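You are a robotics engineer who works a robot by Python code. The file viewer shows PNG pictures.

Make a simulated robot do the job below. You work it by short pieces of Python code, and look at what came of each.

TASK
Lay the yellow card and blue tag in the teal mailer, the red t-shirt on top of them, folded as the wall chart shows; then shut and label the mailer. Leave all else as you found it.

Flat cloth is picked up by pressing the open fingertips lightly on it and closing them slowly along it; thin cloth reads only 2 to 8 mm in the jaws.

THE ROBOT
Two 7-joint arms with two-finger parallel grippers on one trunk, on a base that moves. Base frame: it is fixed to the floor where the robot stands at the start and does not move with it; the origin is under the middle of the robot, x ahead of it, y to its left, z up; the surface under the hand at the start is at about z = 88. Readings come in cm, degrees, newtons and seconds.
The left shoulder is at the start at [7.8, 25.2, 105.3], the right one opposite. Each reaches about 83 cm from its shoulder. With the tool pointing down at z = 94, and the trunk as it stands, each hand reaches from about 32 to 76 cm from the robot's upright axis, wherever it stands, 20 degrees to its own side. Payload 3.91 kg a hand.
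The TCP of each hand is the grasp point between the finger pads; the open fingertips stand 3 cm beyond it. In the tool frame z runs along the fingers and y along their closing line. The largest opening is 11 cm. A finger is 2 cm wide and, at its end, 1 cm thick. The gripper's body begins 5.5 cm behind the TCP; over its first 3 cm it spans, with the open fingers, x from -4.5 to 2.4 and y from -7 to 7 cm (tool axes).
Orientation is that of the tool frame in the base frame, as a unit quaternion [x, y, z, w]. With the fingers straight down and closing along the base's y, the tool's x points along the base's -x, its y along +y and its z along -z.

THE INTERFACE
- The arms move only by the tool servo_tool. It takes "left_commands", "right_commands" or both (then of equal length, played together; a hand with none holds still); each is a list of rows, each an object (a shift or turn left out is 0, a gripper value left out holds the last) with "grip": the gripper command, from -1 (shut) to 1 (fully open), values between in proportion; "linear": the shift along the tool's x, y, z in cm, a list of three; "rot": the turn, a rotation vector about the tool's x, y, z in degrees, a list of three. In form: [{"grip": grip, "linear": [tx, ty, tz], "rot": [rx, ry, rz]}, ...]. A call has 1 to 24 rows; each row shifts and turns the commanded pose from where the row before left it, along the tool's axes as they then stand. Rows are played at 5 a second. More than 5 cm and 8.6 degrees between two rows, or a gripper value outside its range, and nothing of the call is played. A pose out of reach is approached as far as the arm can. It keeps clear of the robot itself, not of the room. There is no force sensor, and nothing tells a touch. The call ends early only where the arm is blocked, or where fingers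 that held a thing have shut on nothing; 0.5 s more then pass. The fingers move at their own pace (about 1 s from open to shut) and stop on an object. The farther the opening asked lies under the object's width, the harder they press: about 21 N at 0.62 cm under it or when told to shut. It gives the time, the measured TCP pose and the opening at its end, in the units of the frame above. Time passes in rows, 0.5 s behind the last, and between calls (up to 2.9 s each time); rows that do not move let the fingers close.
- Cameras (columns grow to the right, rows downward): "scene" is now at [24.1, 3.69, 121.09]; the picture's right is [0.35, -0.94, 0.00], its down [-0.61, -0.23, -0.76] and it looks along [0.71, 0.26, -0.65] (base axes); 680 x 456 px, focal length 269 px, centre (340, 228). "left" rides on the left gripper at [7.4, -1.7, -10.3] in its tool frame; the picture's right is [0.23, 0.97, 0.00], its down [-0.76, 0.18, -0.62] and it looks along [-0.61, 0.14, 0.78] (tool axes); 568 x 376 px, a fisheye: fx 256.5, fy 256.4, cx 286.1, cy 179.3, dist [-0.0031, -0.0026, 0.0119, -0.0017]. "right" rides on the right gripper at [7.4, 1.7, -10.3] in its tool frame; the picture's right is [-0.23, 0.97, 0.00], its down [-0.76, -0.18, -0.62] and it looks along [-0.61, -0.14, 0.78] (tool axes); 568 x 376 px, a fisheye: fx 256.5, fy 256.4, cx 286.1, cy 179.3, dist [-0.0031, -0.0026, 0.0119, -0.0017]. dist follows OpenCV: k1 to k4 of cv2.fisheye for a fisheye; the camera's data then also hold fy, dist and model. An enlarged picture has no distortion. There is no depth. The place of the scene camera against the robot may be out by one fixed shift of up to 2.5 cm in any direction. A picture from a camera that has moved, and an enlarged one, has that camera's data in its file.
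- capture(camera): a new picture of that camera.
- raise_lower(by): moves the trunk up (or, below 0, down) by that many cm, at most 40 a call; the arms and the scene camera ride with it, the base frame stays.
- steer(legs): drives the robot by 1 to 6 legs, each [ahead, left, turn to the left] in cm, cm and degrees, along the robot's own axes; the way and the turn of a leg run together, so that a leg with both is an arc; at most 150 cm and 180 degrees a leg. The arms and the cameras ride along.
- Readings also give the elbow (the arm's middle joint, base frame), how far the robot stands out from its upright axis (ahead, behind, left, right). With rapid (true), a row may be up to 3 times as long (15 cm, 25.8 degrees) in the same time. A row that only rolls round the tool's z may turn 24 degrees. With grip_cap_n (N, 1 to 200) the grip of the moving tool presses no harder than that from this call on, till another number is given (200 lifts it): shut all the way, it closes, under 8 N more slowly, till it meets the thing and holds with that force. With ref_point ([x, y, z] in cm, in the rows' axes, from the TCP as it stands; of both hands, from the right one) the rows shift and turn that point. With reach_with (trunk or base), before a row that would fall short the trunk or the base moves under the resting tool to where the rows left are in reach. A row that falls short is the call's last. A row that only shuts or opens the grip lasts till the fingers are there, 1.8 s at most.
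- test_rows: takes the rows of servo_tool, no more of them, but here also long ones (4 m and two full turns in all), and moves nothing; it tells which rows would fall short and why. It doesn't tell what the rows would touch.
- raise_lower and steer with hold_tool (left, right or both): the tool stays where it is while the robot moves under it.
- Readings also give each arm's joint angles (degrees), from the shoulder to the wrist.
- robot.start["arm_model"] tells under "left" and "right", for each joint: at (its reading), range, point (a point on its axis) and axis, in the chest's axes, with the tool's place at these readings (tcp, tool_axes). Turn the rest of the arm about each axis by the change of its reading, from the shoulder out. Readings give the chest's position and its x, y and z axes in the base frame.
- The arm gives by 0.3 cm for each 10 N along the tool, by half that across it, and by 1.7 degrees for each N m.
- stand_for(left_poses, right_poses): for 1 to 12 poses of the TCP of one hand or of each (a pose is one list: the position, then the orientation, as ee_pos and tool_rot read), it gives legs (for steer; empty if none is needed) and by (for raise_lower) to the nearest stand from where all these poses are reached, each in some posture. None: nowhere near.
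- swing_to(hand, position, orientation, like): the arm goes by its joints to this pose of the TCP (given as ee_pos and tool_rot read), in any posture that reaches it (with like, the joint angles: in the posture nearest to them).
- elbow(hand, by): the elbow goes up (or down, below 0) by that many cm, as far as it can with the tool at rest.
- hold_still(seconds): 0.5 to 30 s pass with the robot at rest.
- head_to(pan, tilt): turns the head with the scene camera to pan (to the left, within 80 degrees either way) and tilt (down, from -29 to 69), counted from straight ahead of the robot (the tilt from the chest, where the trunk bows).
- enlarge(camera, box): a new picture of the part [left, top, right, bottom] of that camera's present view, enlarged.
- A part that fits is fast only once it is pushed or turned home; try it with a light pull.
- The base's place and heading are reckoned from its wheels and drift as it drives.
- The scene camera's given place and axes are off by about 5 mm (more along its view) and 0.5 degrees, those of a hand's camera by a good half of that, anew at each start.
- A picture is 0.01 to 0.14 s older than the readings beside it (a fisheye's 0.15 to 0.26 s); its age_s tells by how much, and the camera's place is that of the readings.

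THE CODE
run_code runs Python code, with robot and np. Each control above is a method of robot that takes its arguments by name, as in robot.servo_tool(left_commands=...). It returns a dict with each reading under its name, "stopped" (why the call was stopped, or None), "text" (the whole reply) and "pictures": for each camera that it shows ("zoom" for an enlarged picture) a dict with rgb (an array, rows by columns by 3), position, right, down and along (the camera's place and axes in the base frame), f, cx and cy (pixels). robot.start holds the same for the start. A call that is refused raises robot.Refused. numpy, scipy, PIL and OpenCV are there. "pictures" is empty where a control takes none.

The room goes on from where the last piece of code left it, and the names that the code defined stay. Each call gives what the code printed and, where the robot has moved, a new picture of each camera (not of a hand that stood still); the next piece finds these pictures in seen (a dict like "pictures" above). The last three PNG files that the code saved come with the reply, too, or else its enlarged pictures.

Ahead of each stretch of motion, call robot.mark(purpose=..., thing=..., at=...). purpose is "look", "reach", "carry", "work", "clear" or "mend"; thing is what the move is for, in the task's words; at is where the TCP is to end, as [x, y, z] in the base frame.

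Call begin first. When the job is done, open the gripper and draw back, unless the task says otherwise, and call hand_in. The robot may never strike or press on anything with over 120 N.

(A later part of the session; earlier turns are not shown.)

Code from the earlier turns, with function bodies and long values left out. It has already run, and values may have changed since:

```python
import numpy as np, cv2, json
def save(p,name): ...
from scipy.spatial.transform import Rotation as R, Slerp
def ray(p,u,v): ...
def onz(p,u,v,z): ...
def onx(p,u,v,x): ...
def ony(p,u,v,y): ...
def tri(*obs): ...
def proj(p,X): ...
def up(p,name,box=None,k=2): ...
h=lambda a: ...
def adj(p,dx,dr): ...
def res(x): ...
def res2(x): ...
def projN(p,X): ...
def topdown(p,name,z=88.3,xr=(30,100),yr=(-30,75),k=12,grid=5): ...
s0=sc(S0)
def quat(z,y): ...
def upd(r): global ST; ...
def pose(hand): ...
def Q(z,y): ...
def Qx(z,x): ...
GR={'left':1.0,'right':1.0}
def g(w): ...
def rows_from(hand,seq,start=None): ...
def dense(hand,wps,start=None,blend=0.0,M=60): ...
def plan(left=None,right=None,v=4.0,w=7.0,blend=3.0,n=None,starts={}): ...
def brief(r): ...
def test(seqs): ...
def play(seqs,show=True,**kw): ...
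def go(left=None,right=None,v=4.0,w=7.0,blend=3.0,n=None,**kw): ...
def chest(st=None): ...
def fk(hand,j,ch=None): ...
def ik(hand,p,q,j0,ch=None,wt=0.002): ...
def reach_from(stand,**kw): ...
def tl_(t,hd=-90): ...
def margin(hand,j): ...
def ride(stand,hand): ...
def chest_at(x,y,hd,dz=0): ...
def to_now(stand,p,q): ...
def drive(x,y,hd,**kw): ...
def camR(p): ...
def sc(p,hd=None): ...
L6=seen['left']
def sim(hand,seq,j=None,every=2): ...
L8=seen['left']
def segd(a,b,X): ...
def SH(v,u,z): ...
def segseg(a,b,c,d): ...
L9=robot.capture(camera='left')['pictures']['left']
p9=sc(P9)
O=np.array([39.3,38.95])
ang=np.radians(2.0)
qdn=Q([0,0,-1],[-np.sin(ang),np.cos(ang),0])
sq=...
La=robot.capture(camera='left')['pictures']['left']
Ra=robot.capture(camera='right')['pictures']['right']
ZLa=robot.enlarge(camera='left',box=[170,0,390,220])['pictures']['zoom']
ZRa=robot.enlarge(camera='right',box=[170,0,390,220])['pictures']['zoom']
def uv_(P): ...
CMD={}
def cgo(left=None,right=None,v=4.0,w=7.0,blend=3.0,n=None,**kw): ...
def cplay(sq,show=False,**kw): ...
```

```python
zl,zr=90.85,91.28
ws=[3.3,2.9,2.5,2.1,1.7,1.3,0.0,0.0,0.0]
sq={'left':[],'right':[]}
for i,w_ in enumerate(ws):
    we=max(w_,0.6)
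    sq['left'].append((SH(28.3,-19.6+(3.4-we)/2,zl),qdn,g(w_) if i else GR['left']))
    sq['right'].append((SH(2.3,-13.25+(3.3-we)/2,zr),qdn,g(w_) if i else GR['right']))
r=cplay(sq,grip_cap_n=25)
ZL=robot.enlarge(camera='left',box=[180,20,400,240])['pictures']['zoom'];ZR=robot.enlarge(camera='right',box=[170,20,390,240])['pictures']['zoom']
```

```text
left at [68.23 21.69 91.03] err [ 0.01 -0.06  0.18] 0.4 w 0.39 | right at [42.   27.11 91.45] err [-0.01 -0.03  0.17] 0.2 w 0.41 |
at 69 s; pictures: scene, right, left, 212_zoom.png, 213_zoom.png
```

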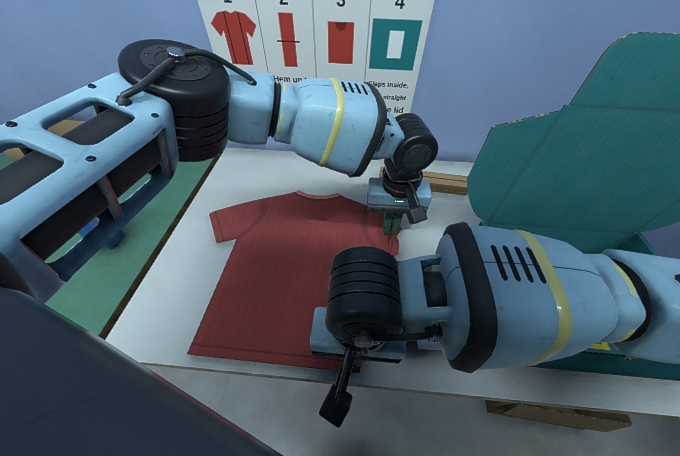

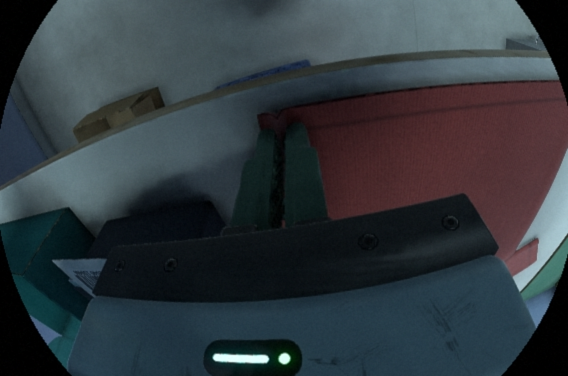

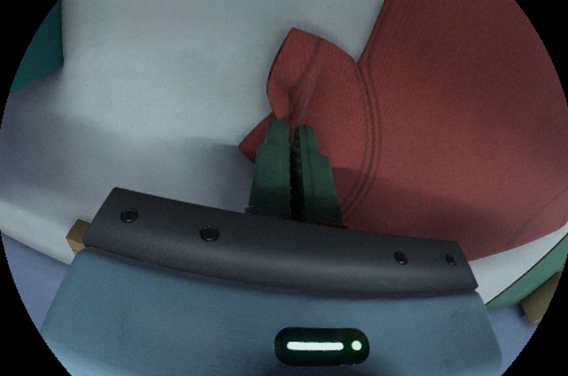

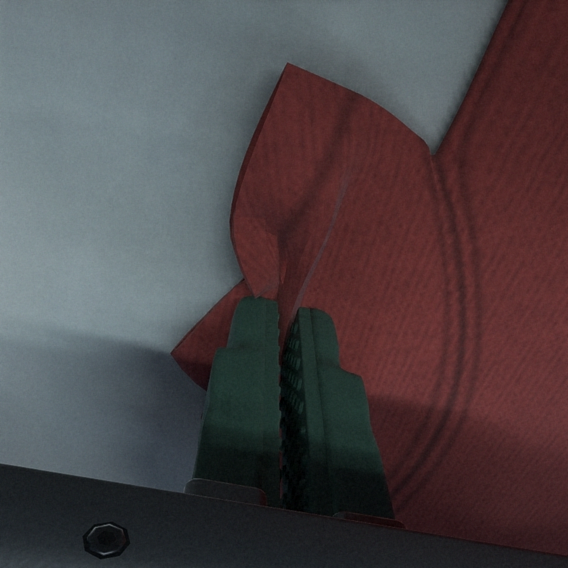

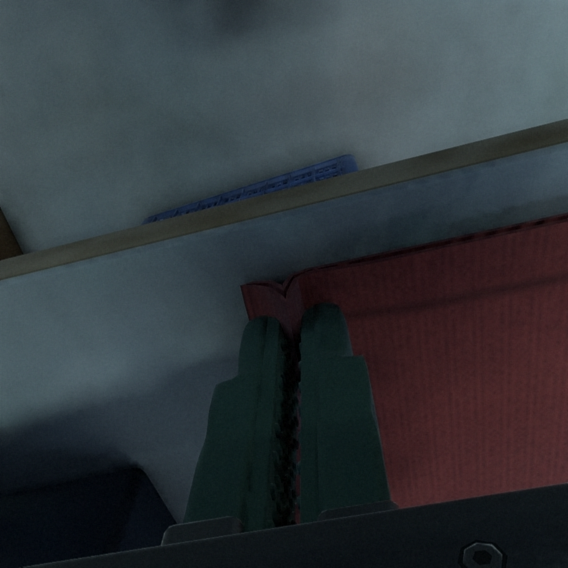

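```python
robot.mark(purpose='work',thing='red t-shirt, fold right side and sleeve in',at=[float(a) for a in SH(28.3,-0.5,92.3)])
def arc(v0,u0,z0,v1,u1,z1,hgt,N,q0,q1=None):
    out=[];sl=Slerp([0,1],R.concatenate([q0,q1 if q1 is not None else q0]))
    for i in range(1,N+1):
        t=i/N;t=0.5*t+0.5*(t*t*(3-2*t));th=np.pi*t;s_=(1-np.cos(th))/2
        out.append((SH(v0+(v1-v0)*s_,u0+(u1-u0)*s_,z0+(z1-z0)*s_+hgt*np.sin(th)),sl(t),-1))
    return out
sq={'left':arc(28.3,-18.2,91.0,28.3,-0.6,92.4,7.0,16,qdn),'right':arc(2.3,-11.9,91.45,2.3,-6.6,92.5,2.3,16,qdn)}
r=cplay(sq)
Pa=robot.capture(camera='scene')['pictures']['scene'];La=robot.capture(camera='left')['pictures']['left'];Ra=robot.capture(camera='right')['pictures']['right']
up(La,'a.png');up(Ra,'b.png');up(Pa,'c.png',box=(150,150,490,400),k=3)
```

```text
left at [67.65 39.36 92.38] err [ 0.05  0.02 -0.02] 0.1 w 0.37 | right at [41.89 32.38 92.54] err [ 0.06 -0.05  0.04] 0.1 w 0.41 |
at 74 s; pictures: scene, right, left, a.png, b.png, c.png
```

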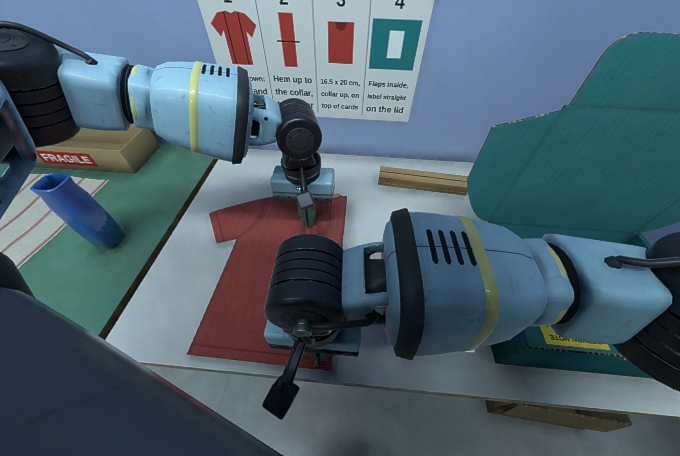

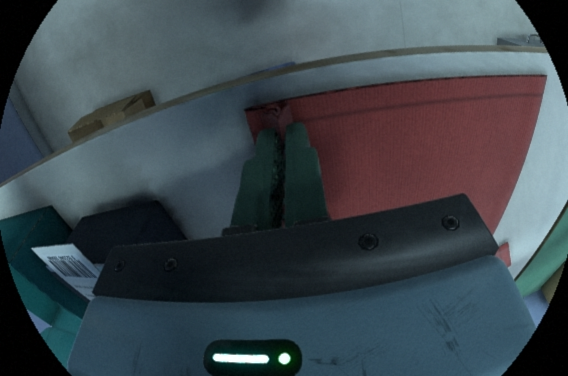

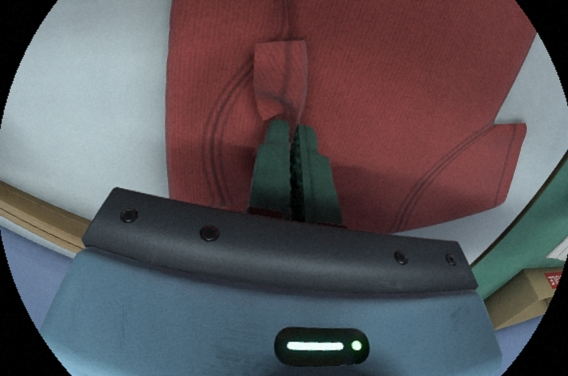

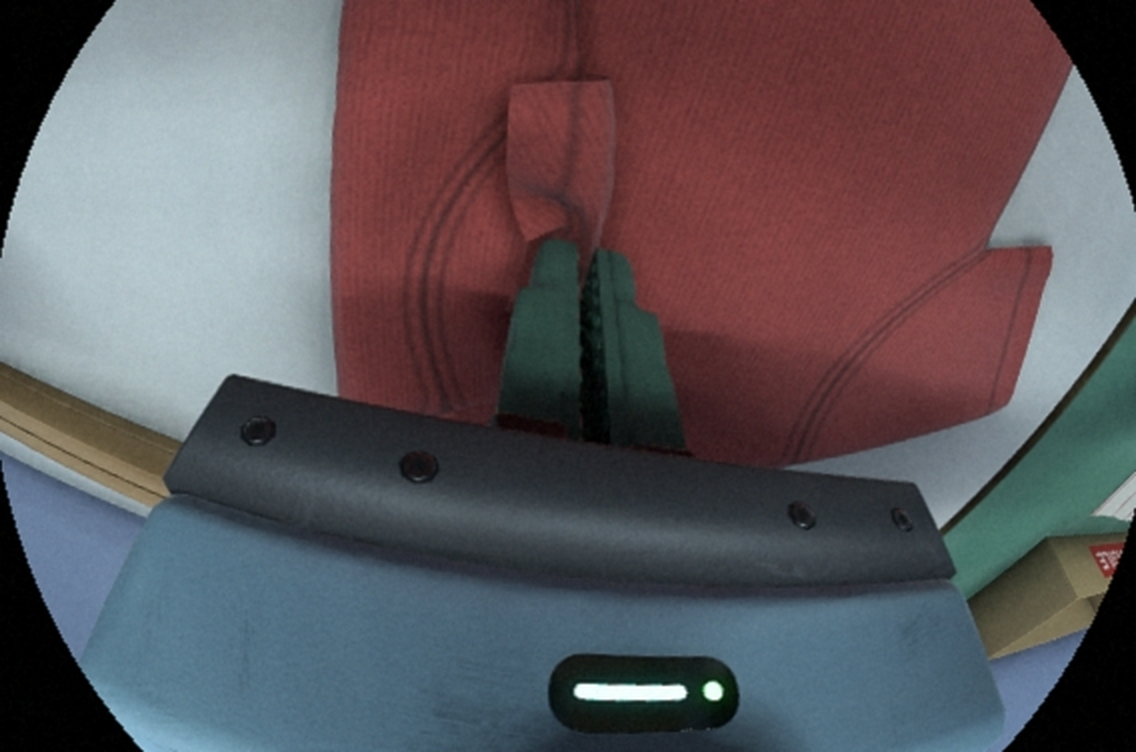

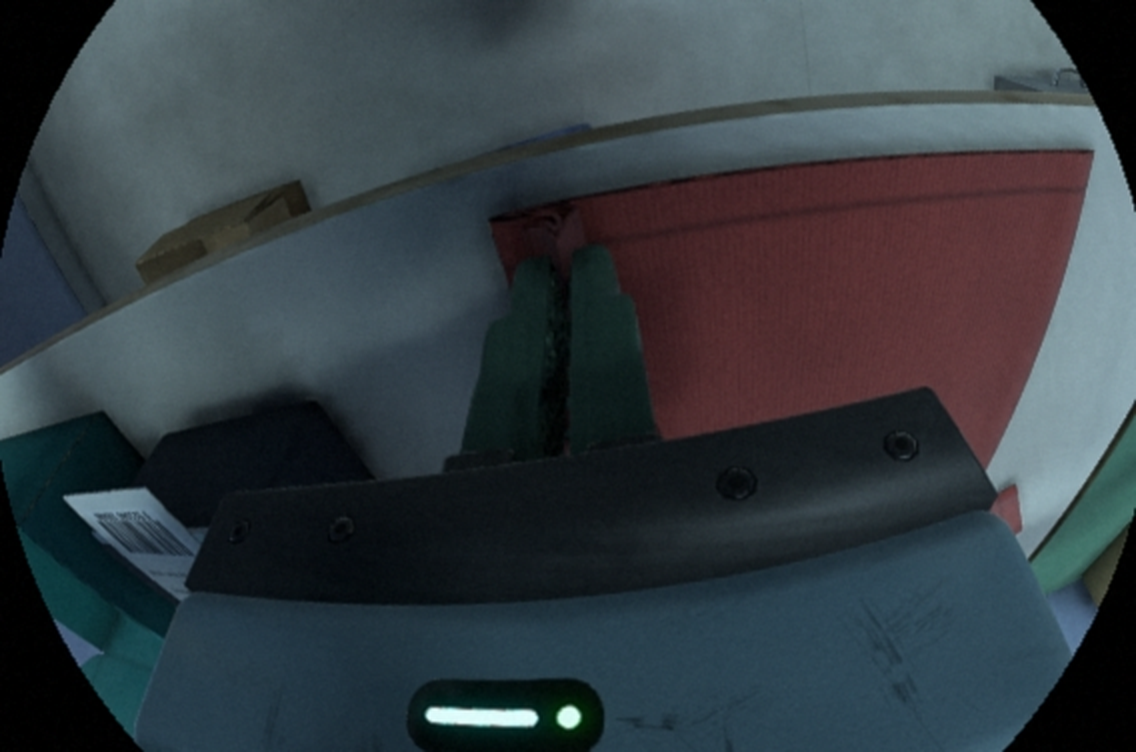

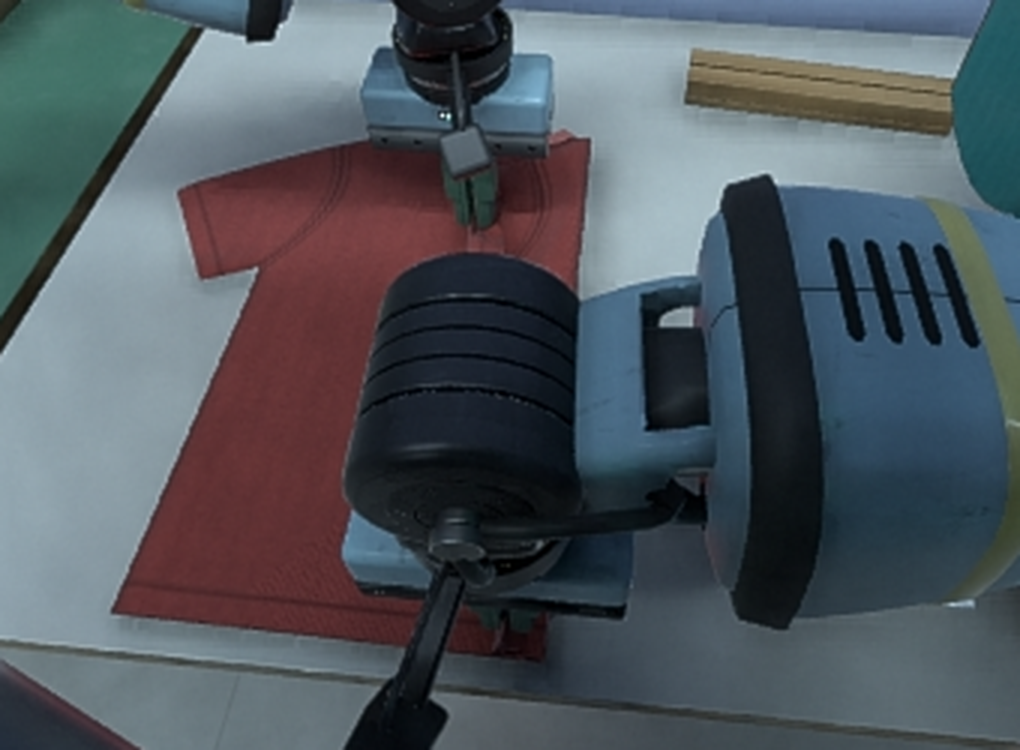

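```python
pa=sc(Pa);t3=lambda a:(150+a[0]/3-1/3,150+a[1]/3-1/3)
print('L fold',[uv_(onz(La,*h(x),88.35)) for x in[(343,2),(331,200),(338,385)]],'armpit',uv_(onz(La,*h((988,247)),88.2)),'edge',uv_(onz(La,*h((1071,65)),88.2)))
print('R fold',uv_(onz(Ra,*h((489,221)),88.6)),uv_(onz(Ra,*h((507,282)),88.6)),'hemL',uv_(onz(Ra,*h((1092,151)),88.4)))
print('S fold',[uv_(onz(pa,*t3(x),88.6)) for x in[(591,140),(579,290),(544,660)]],'left',[uv_(onz(pa,*t3(x),88.5)) for x in[(111,611),(259,267),(178,191)]],'collar',uv_(onz(pa,*t3((566,130)),88.5)))
ZR=robot.enlarge(camera='right',box=[220,70,330,180])['pictures']['zoom']
```

```text
L fold [array([21.53, -8.65]), array([27.73, -8.63]), array([35.71, -8.71])] armpit [23.31 14.83] edge [15.21 14.71]
R fold [ 0.31 -8.74] [ 2.47 -8.83] hemL [ 0.61 14.79]
S fold [array([38.85, -8.2 ]), array([23.55, -8.41]), array([ 0.05, -8.46])] left [array([ 0.41, 14.51]), array([23.51, 14.42]), array([30.14, 23.05])] collar [39.96 -6.04]
at 77 s; pictures: 220_zoom.png
```

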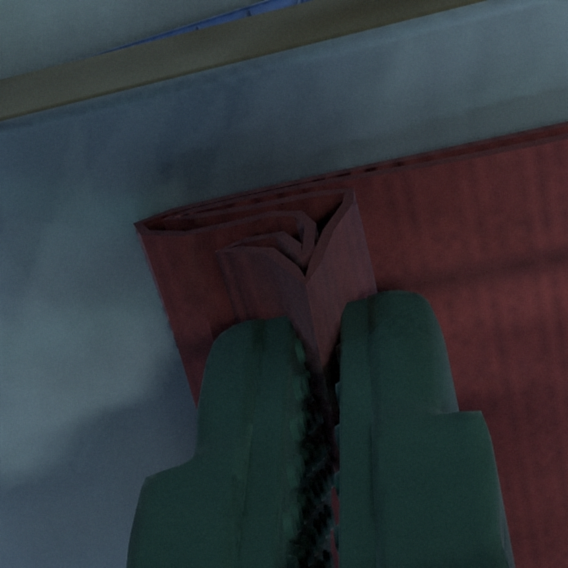

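```python
robot.mark(purpose='clear',thing='red t-shirt',at=[float(a) for a in SH(28.3,7,100)])
sq={'left':[(SH(28.3,u,z),qdn,g(w_)) for u,z,w_ in[(-0.1,92.4,1.4),(0.5,92.4,2.4),(1.3,92.4,3.3),(2.5,92.5,3.3),(4,93,3.3),(5.5,94.5,3.3),(7,97,3.3),(8.5,99.5,3.3)]],
    'right':[(SH(2.3,u,z),qdn,g(w_)) for u,z,w_ in[(-6.1,92.6,1.4),(-5.5,92.6,2.4),(-4.8,92.6,3.3),(-3.8,92.7,3.3),(-2.6,93.1,3.3),(-1.3,94.5,3.3),(0,97,3.3),(1,99.5,3.3)]]}
r=cplay(sq)
Pa=robot.capture(camera='scene')['pictures']['scene'];La=robot.capture(camera='left')['pictures']['left'];Ra=robot.capture(camera='right')['pictures']['right']
up(La,'a.png');up(Ra,'b.png');up(Pa,'c.png',box=(150,150,490,400),k=3)
```

```text
left at [67.42 46.94 96.95] err [ 0.13 -1.49 -2.55] 0.4 w 3.33 | right at [41.65 37.82 94.81] err [ 0.09 -2.21 -4.69] 0.1 w 3.33 |
at 79 s; pictures: scene, right, left, a.png, b.png, c.png
```

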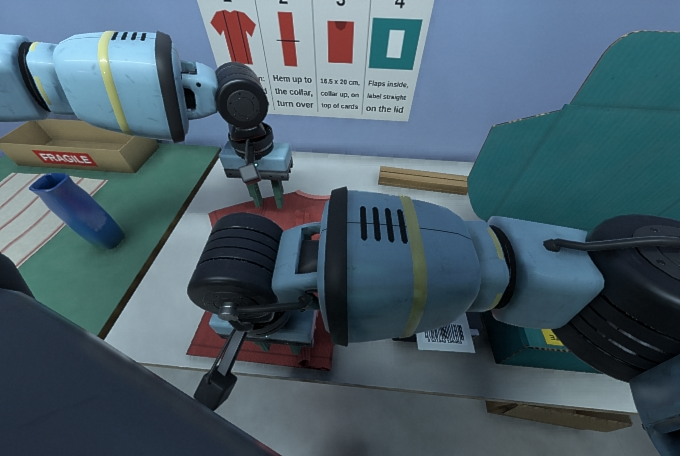

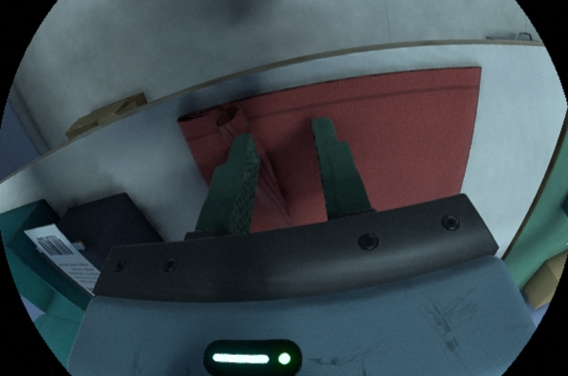

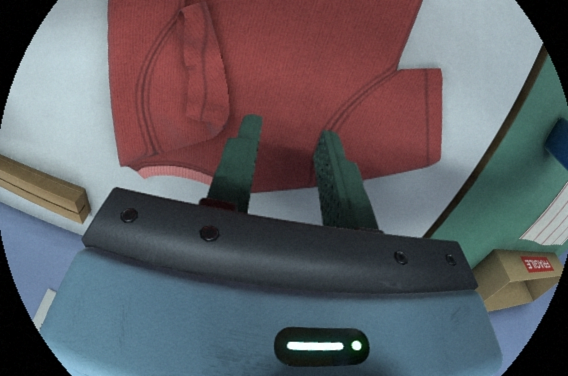

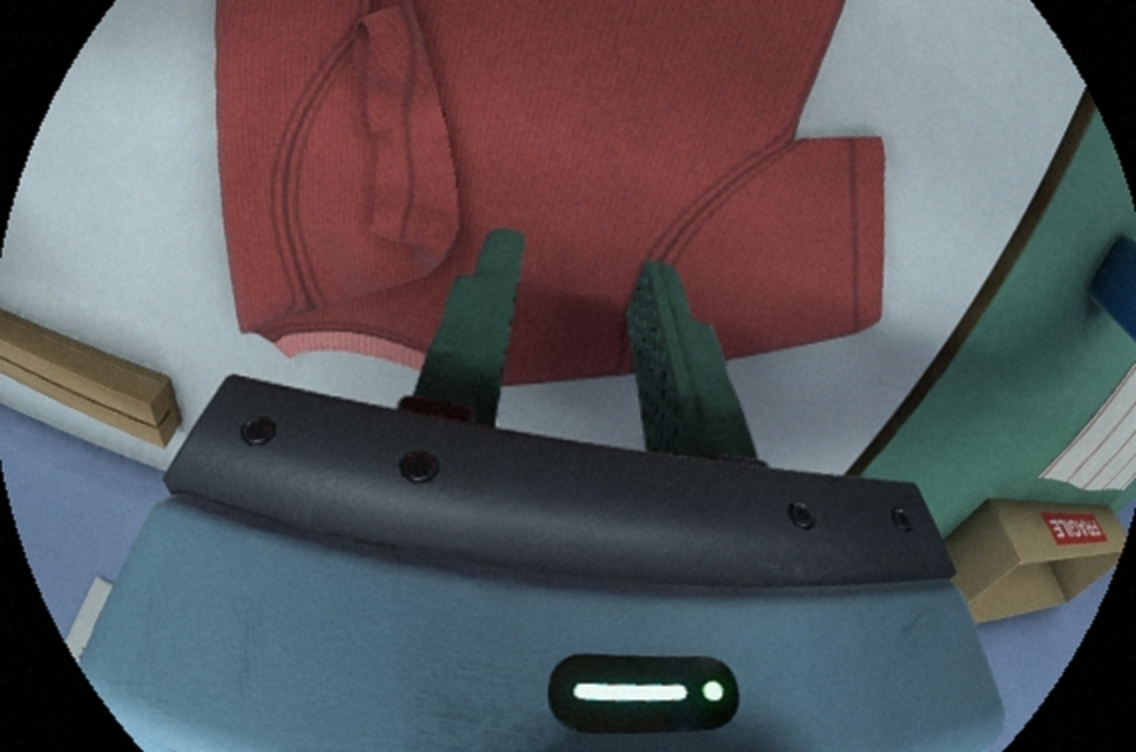

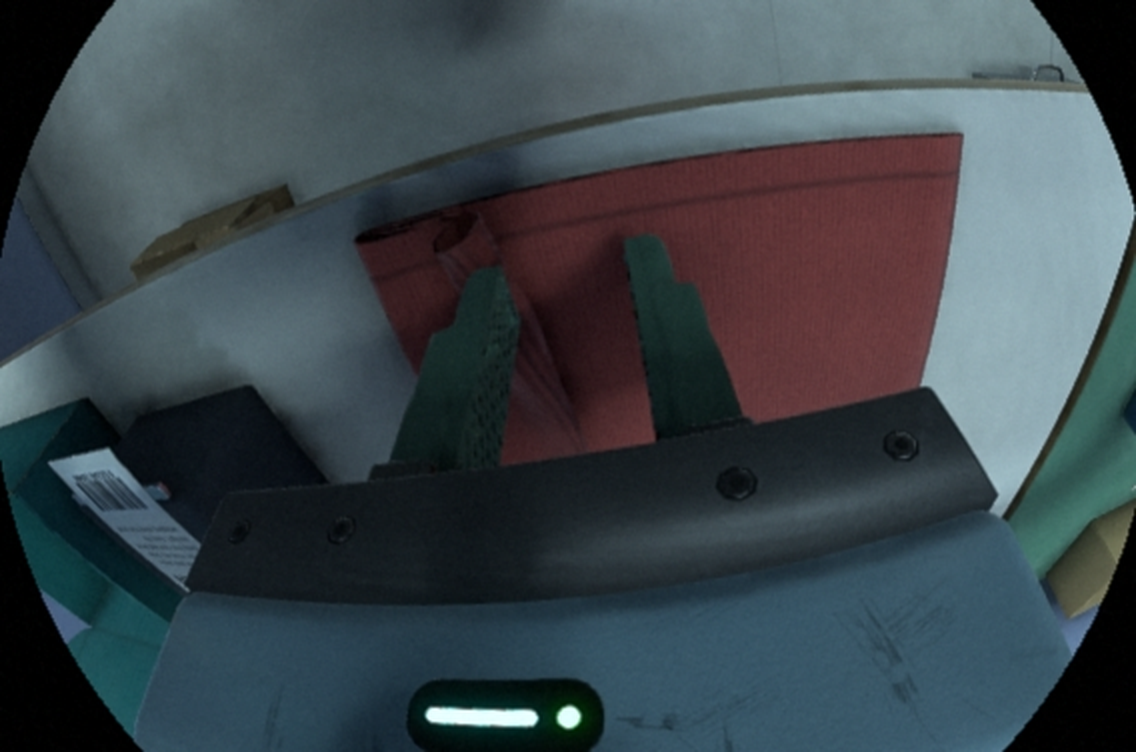

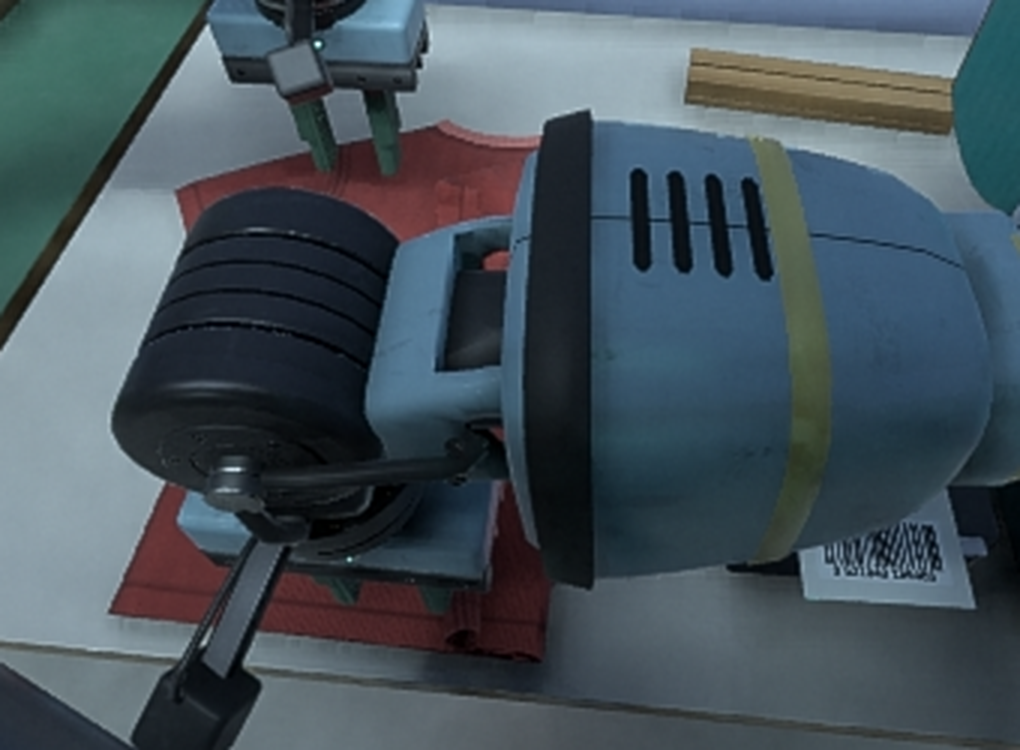

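```python
print(r['text'])
ZR=robot.enlarge(camera='right',box=[170,70,330,230])['pictures']['zoom']
ZL=robot.enlarge(camera='left',box=[100,0,290,190])['pictures']['zoom']
```

```text
time_s: 79.3
left_ee_pos: [67.42, 46.94, 96.95]
left_tool_rot: [-0.016, 1.0, -0.002, -0.002]
left_grip_width: 3.33
left_joint angles: [124.2, 58.7, -114.6, 104.8, 94.2, -76.0, 63.8]
left_elbow: [50.8, 71.99, 123.1]
right_ee_pos: [41.65, 37.82, 94.81]
right_tool_rot: [-0.017, 1.0, 0.0, 0.0]
right_grip_width: 3.33
right_joint angles: [103.0, -17.4, -95.3, 95.5, -97.0, 87.6, -86.5]
right_elbow: [41.62, 6.99, 115.5]
right hand out of reach, approached as far as the arm can: row 7 (row 7: the arm would meet the robot's body; short by 2.5 cm and 0.0 degrees)
left joints allow a turn about the tool's z of: [230.0, -110.0]
right joints allow a turn about the tool's z of: [260.0, -10.0]
trunk travel left (down, up): [-45.4, 6.0]
robot x, y, heading: [11.94, 29.69, -18.2]
stands out: [53.0, 28.0, 60.0, 32.0]
chest position: [14.53, 28.78, 120.28]
chest axes: [[0.8936, -0.2882, -0.3441], [0.307, 0.9517, 0.0001], [0.3275, -0.1057, 0.9389]]
head pan, tilt: [25.1, 50.0]
at 79 s; pictures: 226_zoom.png, 227_zoom.png
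```

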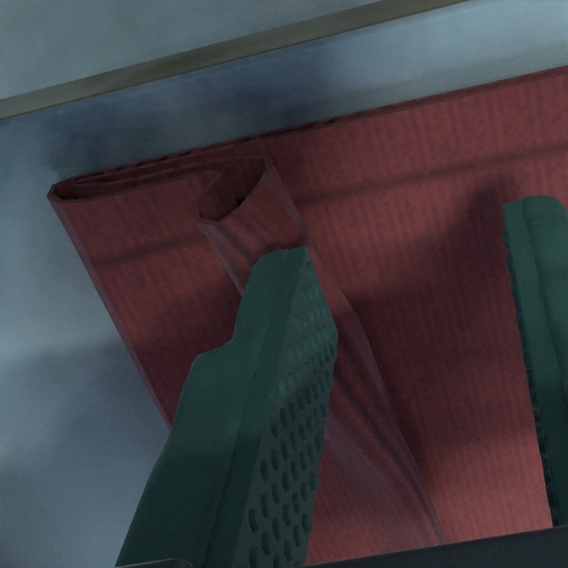

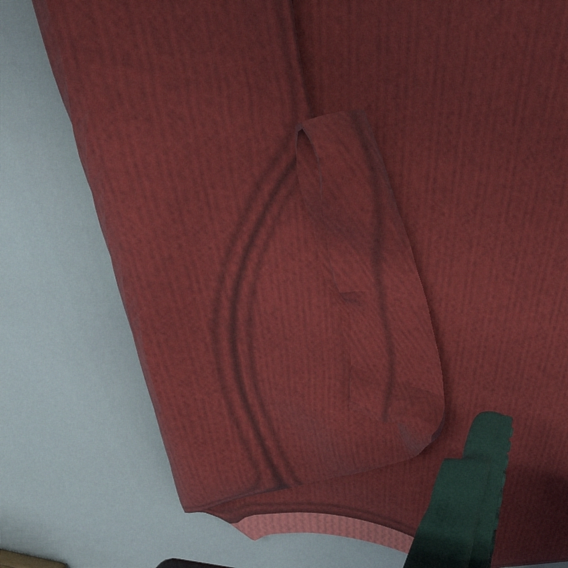

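```python
print('vase top',tri((p9,50,181),(s0,*h((68,202)))),'base',onz(p9,108,240,88.2))
CMD.clear()
robot.mark(purpose='reach',thing='red t-shirt, left side and sleeve',at=[float(a) for a in SH(2.3,12.7,91.3)])
r=drive(8.5,47,-15,hold_tool='both')
r=upd(robot.head_to(pan=8,tilt=50))
Pa=robot.capture(camera='scene')['pictures']['scene'];La=robot.capture(camera='left')['pictures']['left'];Ra=robot.capture(camera='right')['pictures']['right']
```

```text
vase top (array([ 57.97,  79.84, 104.5 ]), [0.47, 0.47]) base [58.68 81.01 88.2 ]
t 83.5 stopped None
  left [67.37, 47.21, 97.0] [-0.015, 1.0, -0.002, -0.001] w 3.33 elb [52.3, 73.39, 122.7] j [117.3, 24.7, -108.5, 77.9, 100.2, -76.2, 67.3]
  right [41.66, 38.14, 94.83] [-0.018, 1.0, 0.0, 0.002] w 3.33 elb [36.71, 7.8, 116.49] j [105.1, 15.0, -95.8, 115.5, -97.6, 85.6, -95.6]
  base [8.73, 47.02, -14.7] chest [10.99, 46.42, 120.37]
at 85 s; pictures: scene, right, left
```

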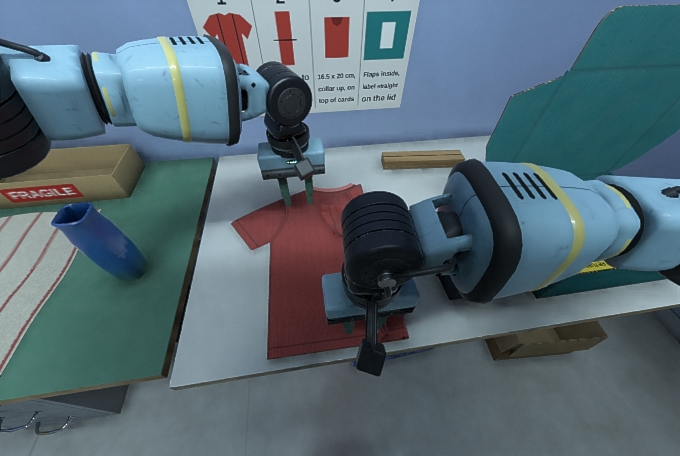

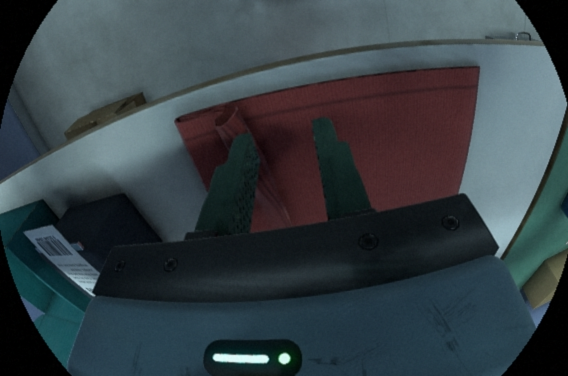

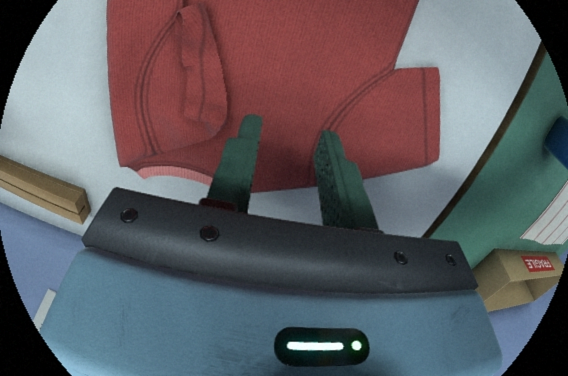

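```python
pa=sc(Pa)
print('L: tip,cuff,armpit,edge',[uv_(onz(La,*x,88.2)) for x in[(439,160),(440,68),(394,68),(419,0)]],'fold',[uv_(onz(La,*x,88.35)) for x in[(107,0),(110,90),(119,165)]])
print('R: hemL',uv_(onz(Ra,479,66,88.45)),uv_(onz(Ra,458,192,88.45)),'fold',uv_(onz(Ra,175,119,88.6)),uv_(onz(Ra,208,188,88.6)))
print('S',[uv_(onz(pa,*x,88.5)) for x in[(267,359),(409,339),(231,222),(251,249),(270,242),(361,184)]])
```

```text
L: tip,cuff,armpit,edge [array([30.07, 23.57]), array([21.71, 18.74]), array([23.26, 14.73]), array([17.3 , 14.79])] fold [array([21.51, -8.72]), array([29.5 , -8.55]), array([37.96, -8.78])]
R: hemL [ 0.55 14.65] [13.66 14.71] fold [ 0.37 -8.84] [ 7.23 -8.99]
S [array([ 0.36, 14.62]), array([-0.06, -8.39]), array([30.54, 23.12]), array([22.3 , 18.28]), array([23.58, 14.43]), array([39.21, -8.49])]
at 85 s; pictures: none, as the robot has not moved
```

```python
test(plan(left=[(SH(28.4,20,96),qdn),(SH(28.4,20,91),qdn),(SH(28.4,8,99),qdn),(SH(28.4,-1.5,92.8),qdn),(SH(28.4,-5,93),qdn)],right=[(SH(2.4,12.6,95),qdn),(SH(2.4,12.6,91.4),qdn),(SH(2.4,8,94),qdn),(SH(2.4,5,92.4),qdn),(SH(2.4,1,93),qdn)]))
robot.mark(purpose='reach',thing='red t-shirt, left side and sleeve',at=[float(a) for a in SH(2.4,12.6,91.3)])
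r=cgo(left=[(SH(28.4,20,95),qdn),(SH(28.4,20,91.6),qdn)],right=[(SH(2.4,12.6,94.5),qdn),(SH(2.4,12.6,91.9),qdn)],v=3,blend=1.5)
r=cgo(left=[(SH(28.4,20,90.9),qdn)],right=[(SH(2.4,12.6,91.3),qdn)],n=2)
ZL=robot.enlarge(camera='left',box=[200,40,400,240])['pictures']['zoom'];ZR=robot.enlarge(camera='right',box=[190,60,370,240])['pictures']['zoom']
```

```text
TEST 14 rows: every row is in reach
 left at [66.99 59.91 91.52] err [ 0.01 -0.02 -0.08] 0.3 w 3.33 | right at [41.26 51.66 91.93] err [0.   0.03 0.03] 0.1 w 3.33 |
 left at [66.96 59.92 91.05] err [-0.02 -0.01  0.15] 0.3 w 3.33 | right at [41.24 51.65 91.43] err [-0.02  0.02  0.13] 0.1 w 3.33 |
at 87 s; pictures: scene, right, left, 237_zoom.png, 238_zoom.png
```

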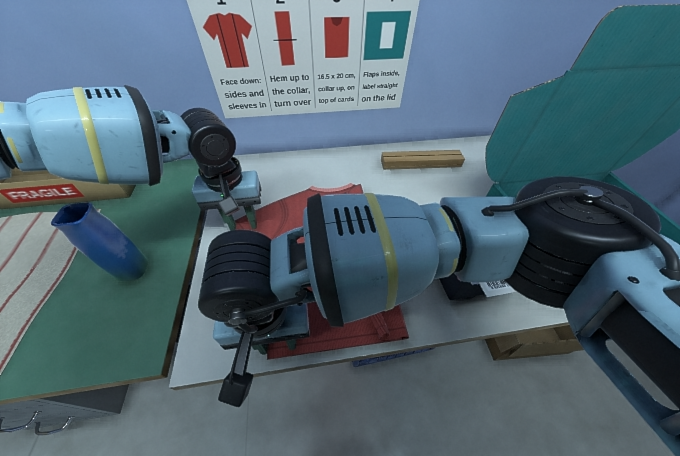

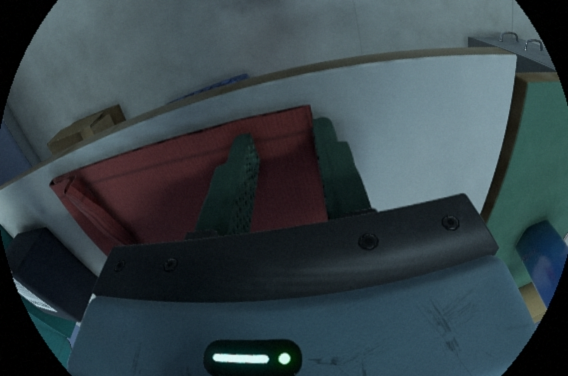

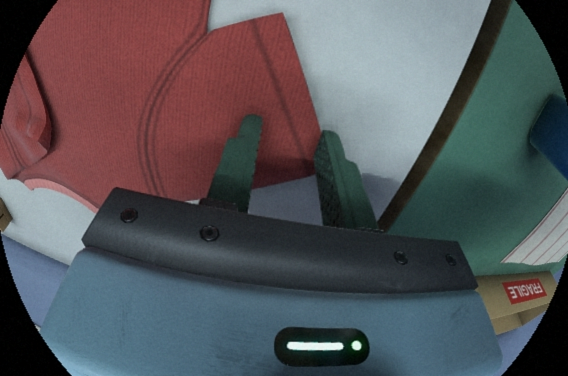

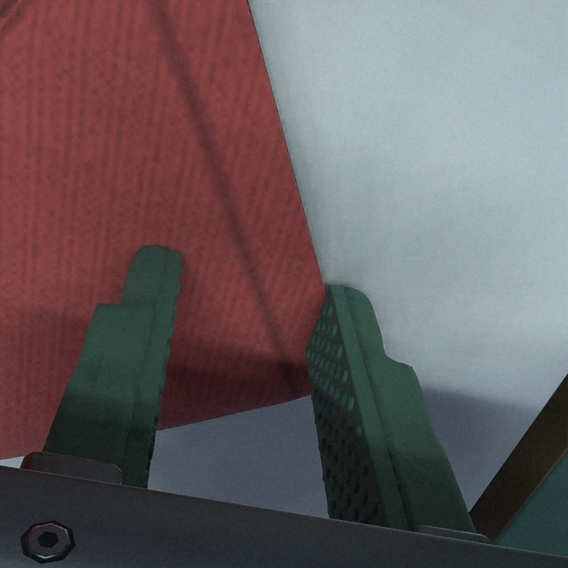

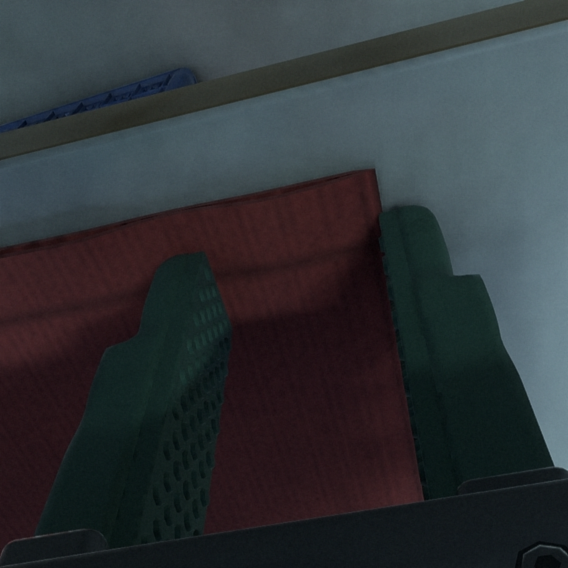

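```python
zl,zr=90.88,91.27
sq={'left':[],'right':[]}
for i,w_ in enumerate([2.9,2.5,2.1,1.7,1.3,0.0,0.0,0.0]):
    we=max(w_,0.5)
    sq['left'].append((SH(28.4,20-(3.3-we)/2,zl),qdn,g(w_)))
    sq['right'].append((SH(2.4,12.6-(3.3-we)/2,zr),qdn,g(w_)))
r=cplay(sq,grip_cap_n=25)
ZL=robot.enlarge(camera='left',box=[180,20,400,240])['pictures']['zoom'];ZR=robot.enlarge(camera='right',box=[190,40,370,220])['pictures']['zoom']
```

```text
left at [67.08 58.52 91.03] err [ 0.05 -0.01  0.15] 0.2 w 0.49 | right at [41.3  50.28 91.45] err [-0.01  0.05  0.18] 0.5 w 0.42 |
at 89 s; pictures: scene, right, left, 241_zoom.png, 242_zoom.png
```

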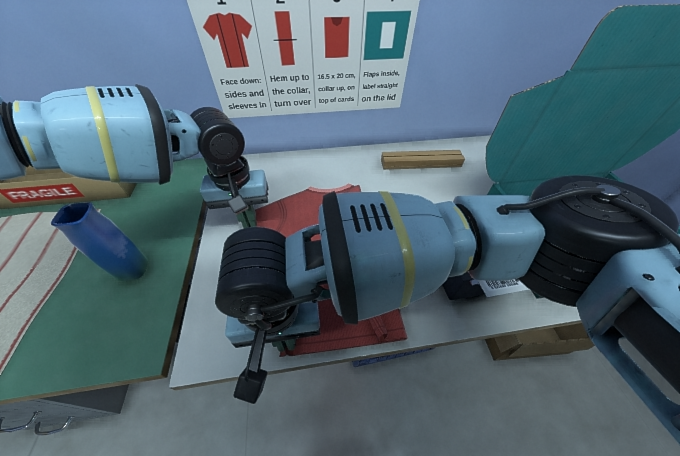

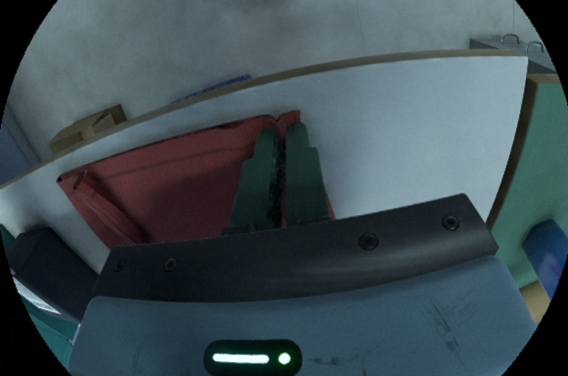

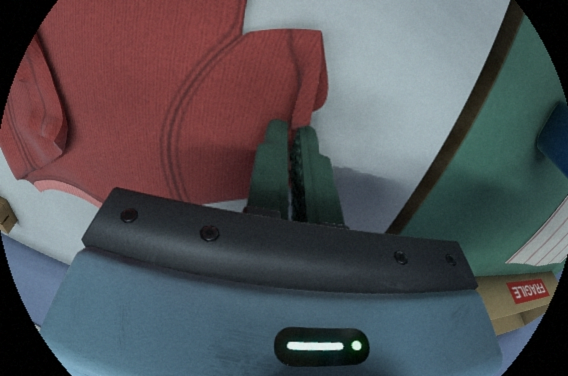

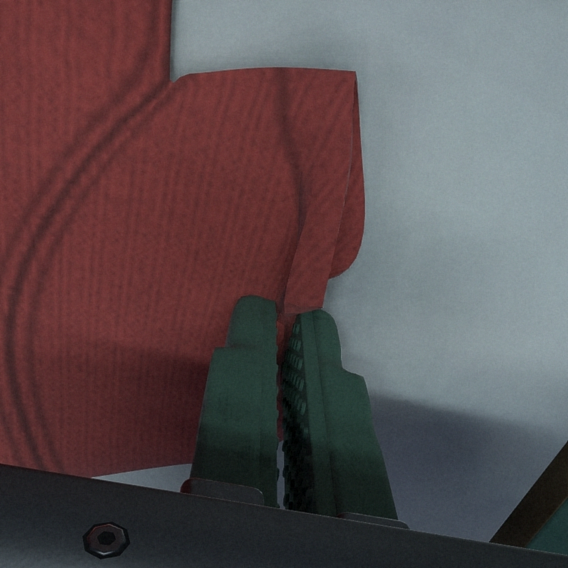

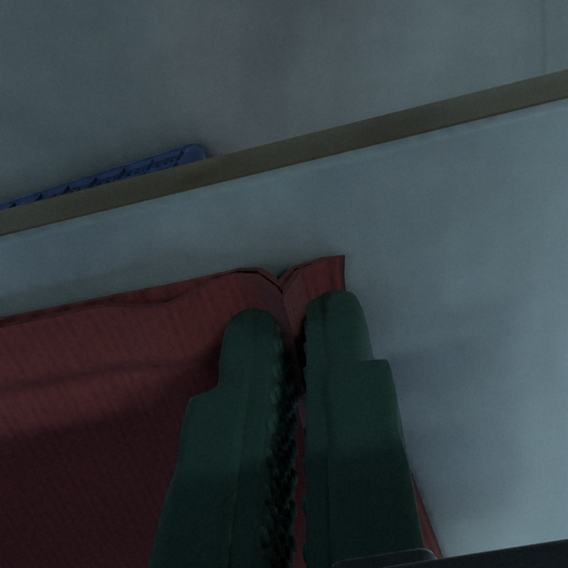

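```python
robot.mark(purpose='work',thing='red t-shirt, fold left side and sleeve in',at=[float(a) for a in SH(28.4,-1,93)])
sq={'left':arc(28.4,18.6,91.0,28.4,-1.0,93.0,7.6,17,qdn),'right':arc(2.4,11.2,91.45,2.4,5.3,92.5,2.4,17,qdn)}
r=cplay(sq)
Pa=robot.capture(camera='scene')['pictures']['scene'];La=robot.capture(camera='left')['pictures']['left'];Ra=robot.capture(camera='right')['pictures']['right']
up(La,'a.png');up(Ra,'b.png');up(Pa,'c.png',box=(150,150,490,400),k=3)
```

```text
left at [67.64 38.89 93.03] err [-0.08 -0.05  0.03] 0.3 w 0.44 | right at [41.53 44.3  92.52] err [ 0.02 -0.03  0.02] 0.4 w 0.42 |
at 93 s; pictures: scene, right, left, a.png, b.png, c.png
```

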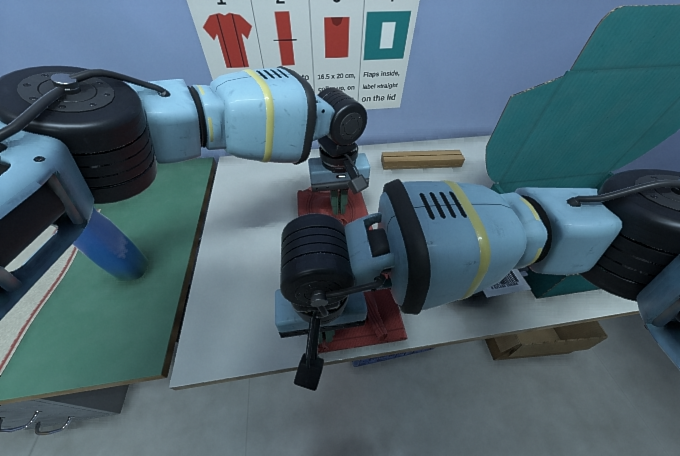

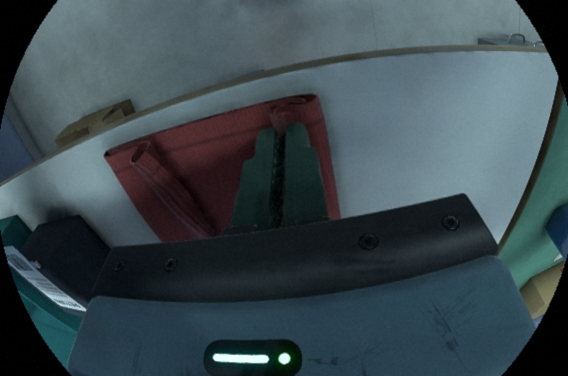

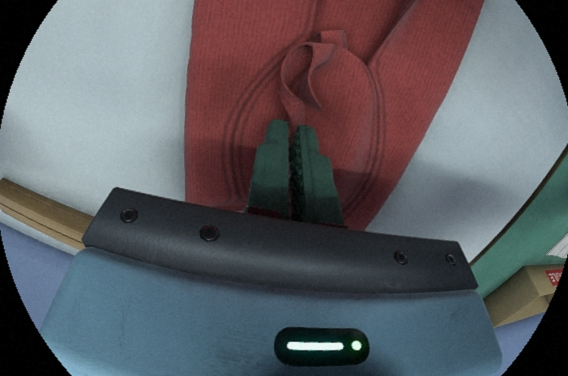

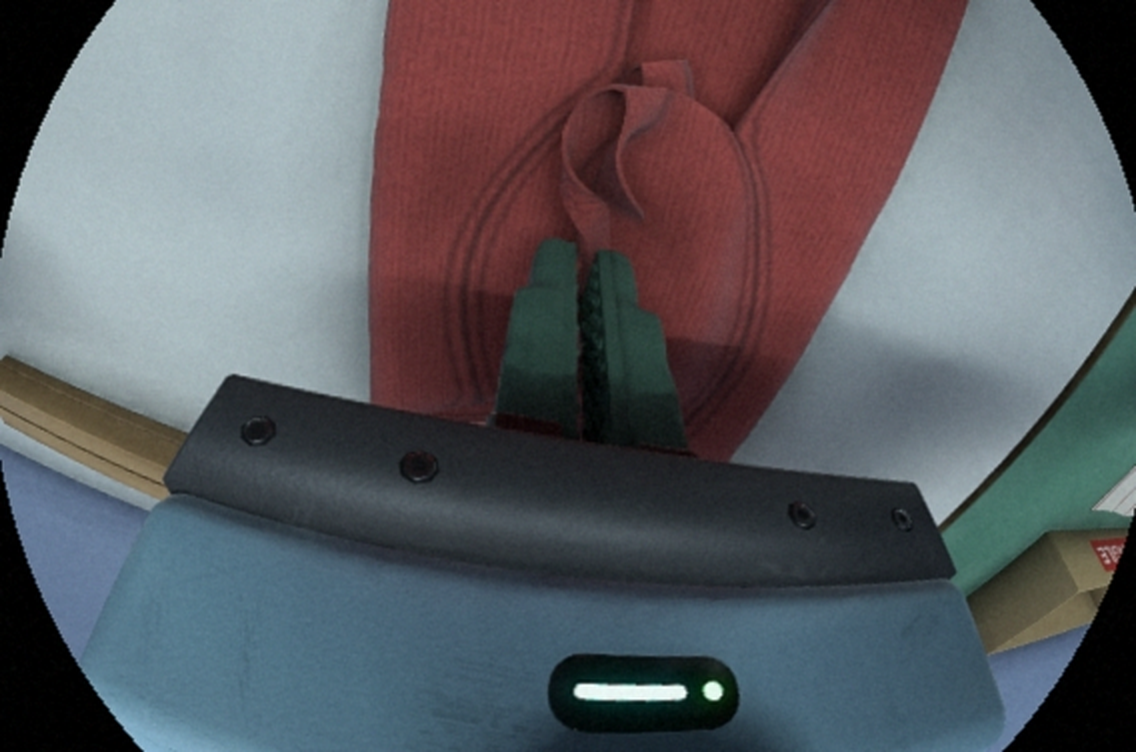

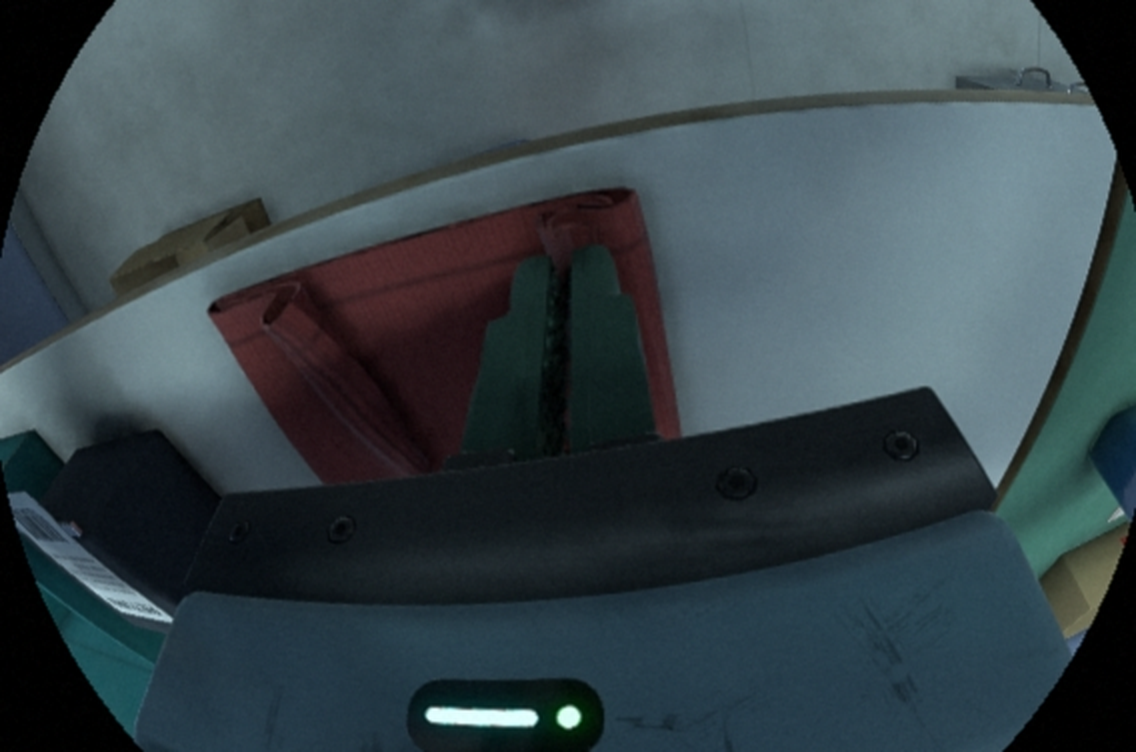

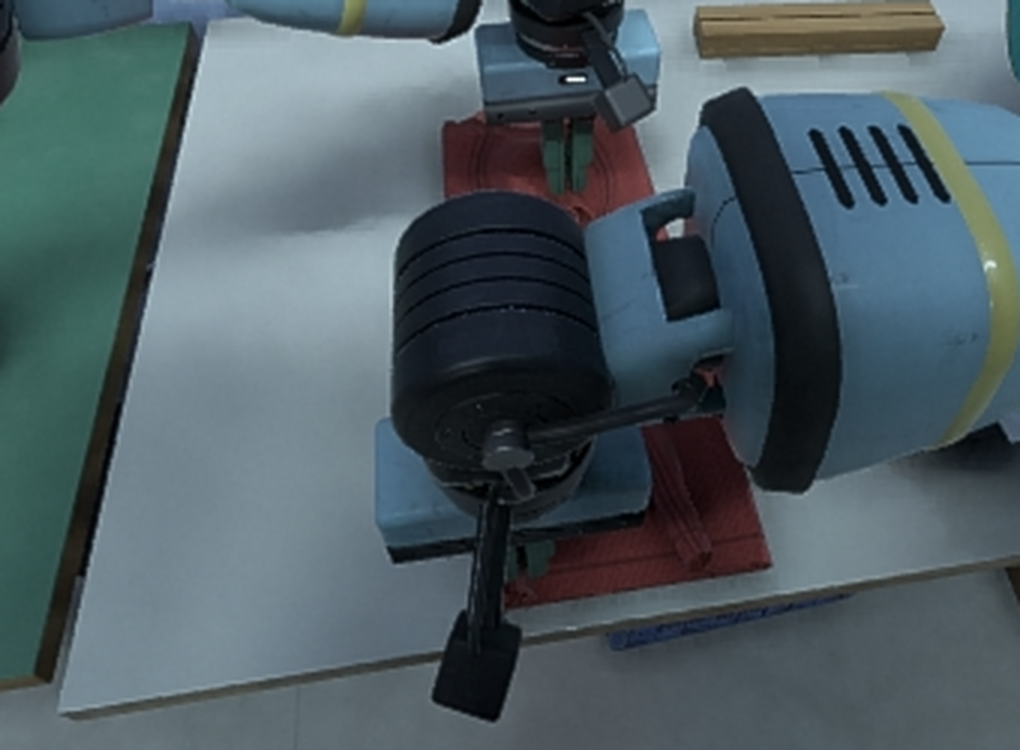

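```python
pa=sc(Pa)
print('L right',[uv_(onz(La,*h(x),88.35)) for x in[(388,2),(370,200),(371,395)]],'left',[uv_(onz(La,*h(x),88.35)) for x in[(967,2),(890,195),(810,340),(730,458)]])
print('R right',[uv_(onz(Ra,*h(x),88.6)) for x in[(208,310),(322,480)]],'left',[uv_(onz(Ra,*h(x),88.7)) for x in[(637,190),(658,290),(679,432)]])
print('S',[uv_(onz(pa,*t3(x),88.6)) for x in[(442,124),(444,192),(653,188),(772,565),(503,609)]])
```

```text
L right [array([21.48, -8.02]), array([27.85, -8.  ]), array([36.62, -8.03])] left [array([15.82,  8.87]), array([23.31,  8.92]), array([29.81,  8.72]), array([36.96,  8.35])]
R right [array([ 0.43, -8.89]), array([10.65, -9.3 ])] left [array([0.37, 7.64]), array([3.84, 7.75]), array([10.61,  7.79])]
S [array([38.72,  7.94]), array([30.9 ,  8.19]), array([29.02, -7.88]), array([ 0.11, -8.1 ]), array([0.07, 6.74])]
at 93 s; pictures: none, as the robot has not moved
```

```python
robot.mark(purpose='clear',thing='red t-shirt',at=[float(a) for a in SH(2.4,-2,98)])
sq={'left':[(SH(28.4,u,z),qdn,g(w_)) for u,z,w_ in[(-1.4,92.9,0),(-1.6,92.8,0),(-1.6,92.8,1.4),(-1.7,92.8,2.4),(-1.8,92.7,3.3),(-2.4,92.7,3.3),(-3.2,92.7,3.3),(-4,92.7,3.3),(-4.8,92.8,3.3),(-5.4,93.2,3.3),(-5.5,95,3.3),(-4.5,97.5,3.3),(-3,99.5,3.3)]],
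    'right':[(SH(2.4,u,z),qdn,g(w_)) for u,z,w_ in[(5.0,92.5,0),(4.8,92.4,0),(4.8,92.4,1.4),(4.8,92.3,2.4),(4.7,92.2,3.3),(3.8,92.15,3.3),(2.6,92.1,3.3),(1.4,92.05,3.3),(0.2,92.05,3.3),(-0.8,92.3,3.3),(-1.4,94,3.3),(-2,96,3.3),(-2.5,98,3.3)]]}
r=cplay(sq)
Pa=robot.capture(camera='scene')['pictures']['scene'];La=robot.capture(camera='left')['pictures']['left'];Ra=robot.capture(camera='right')['pictures']['right']
up(La,'a.png');up(Ra,'b.png')
```

```text
left at [67.72 36.92 99.5 ] err [-0.07 -0.02  0.  ] 0.3 w 3.26 | right at [41.82 36.48 98.03] err [ 0.03 -0.06  0.03] 0.3 w 3.33 |
at 101 s; pictures: scene, right, left, a.png, b.png
```

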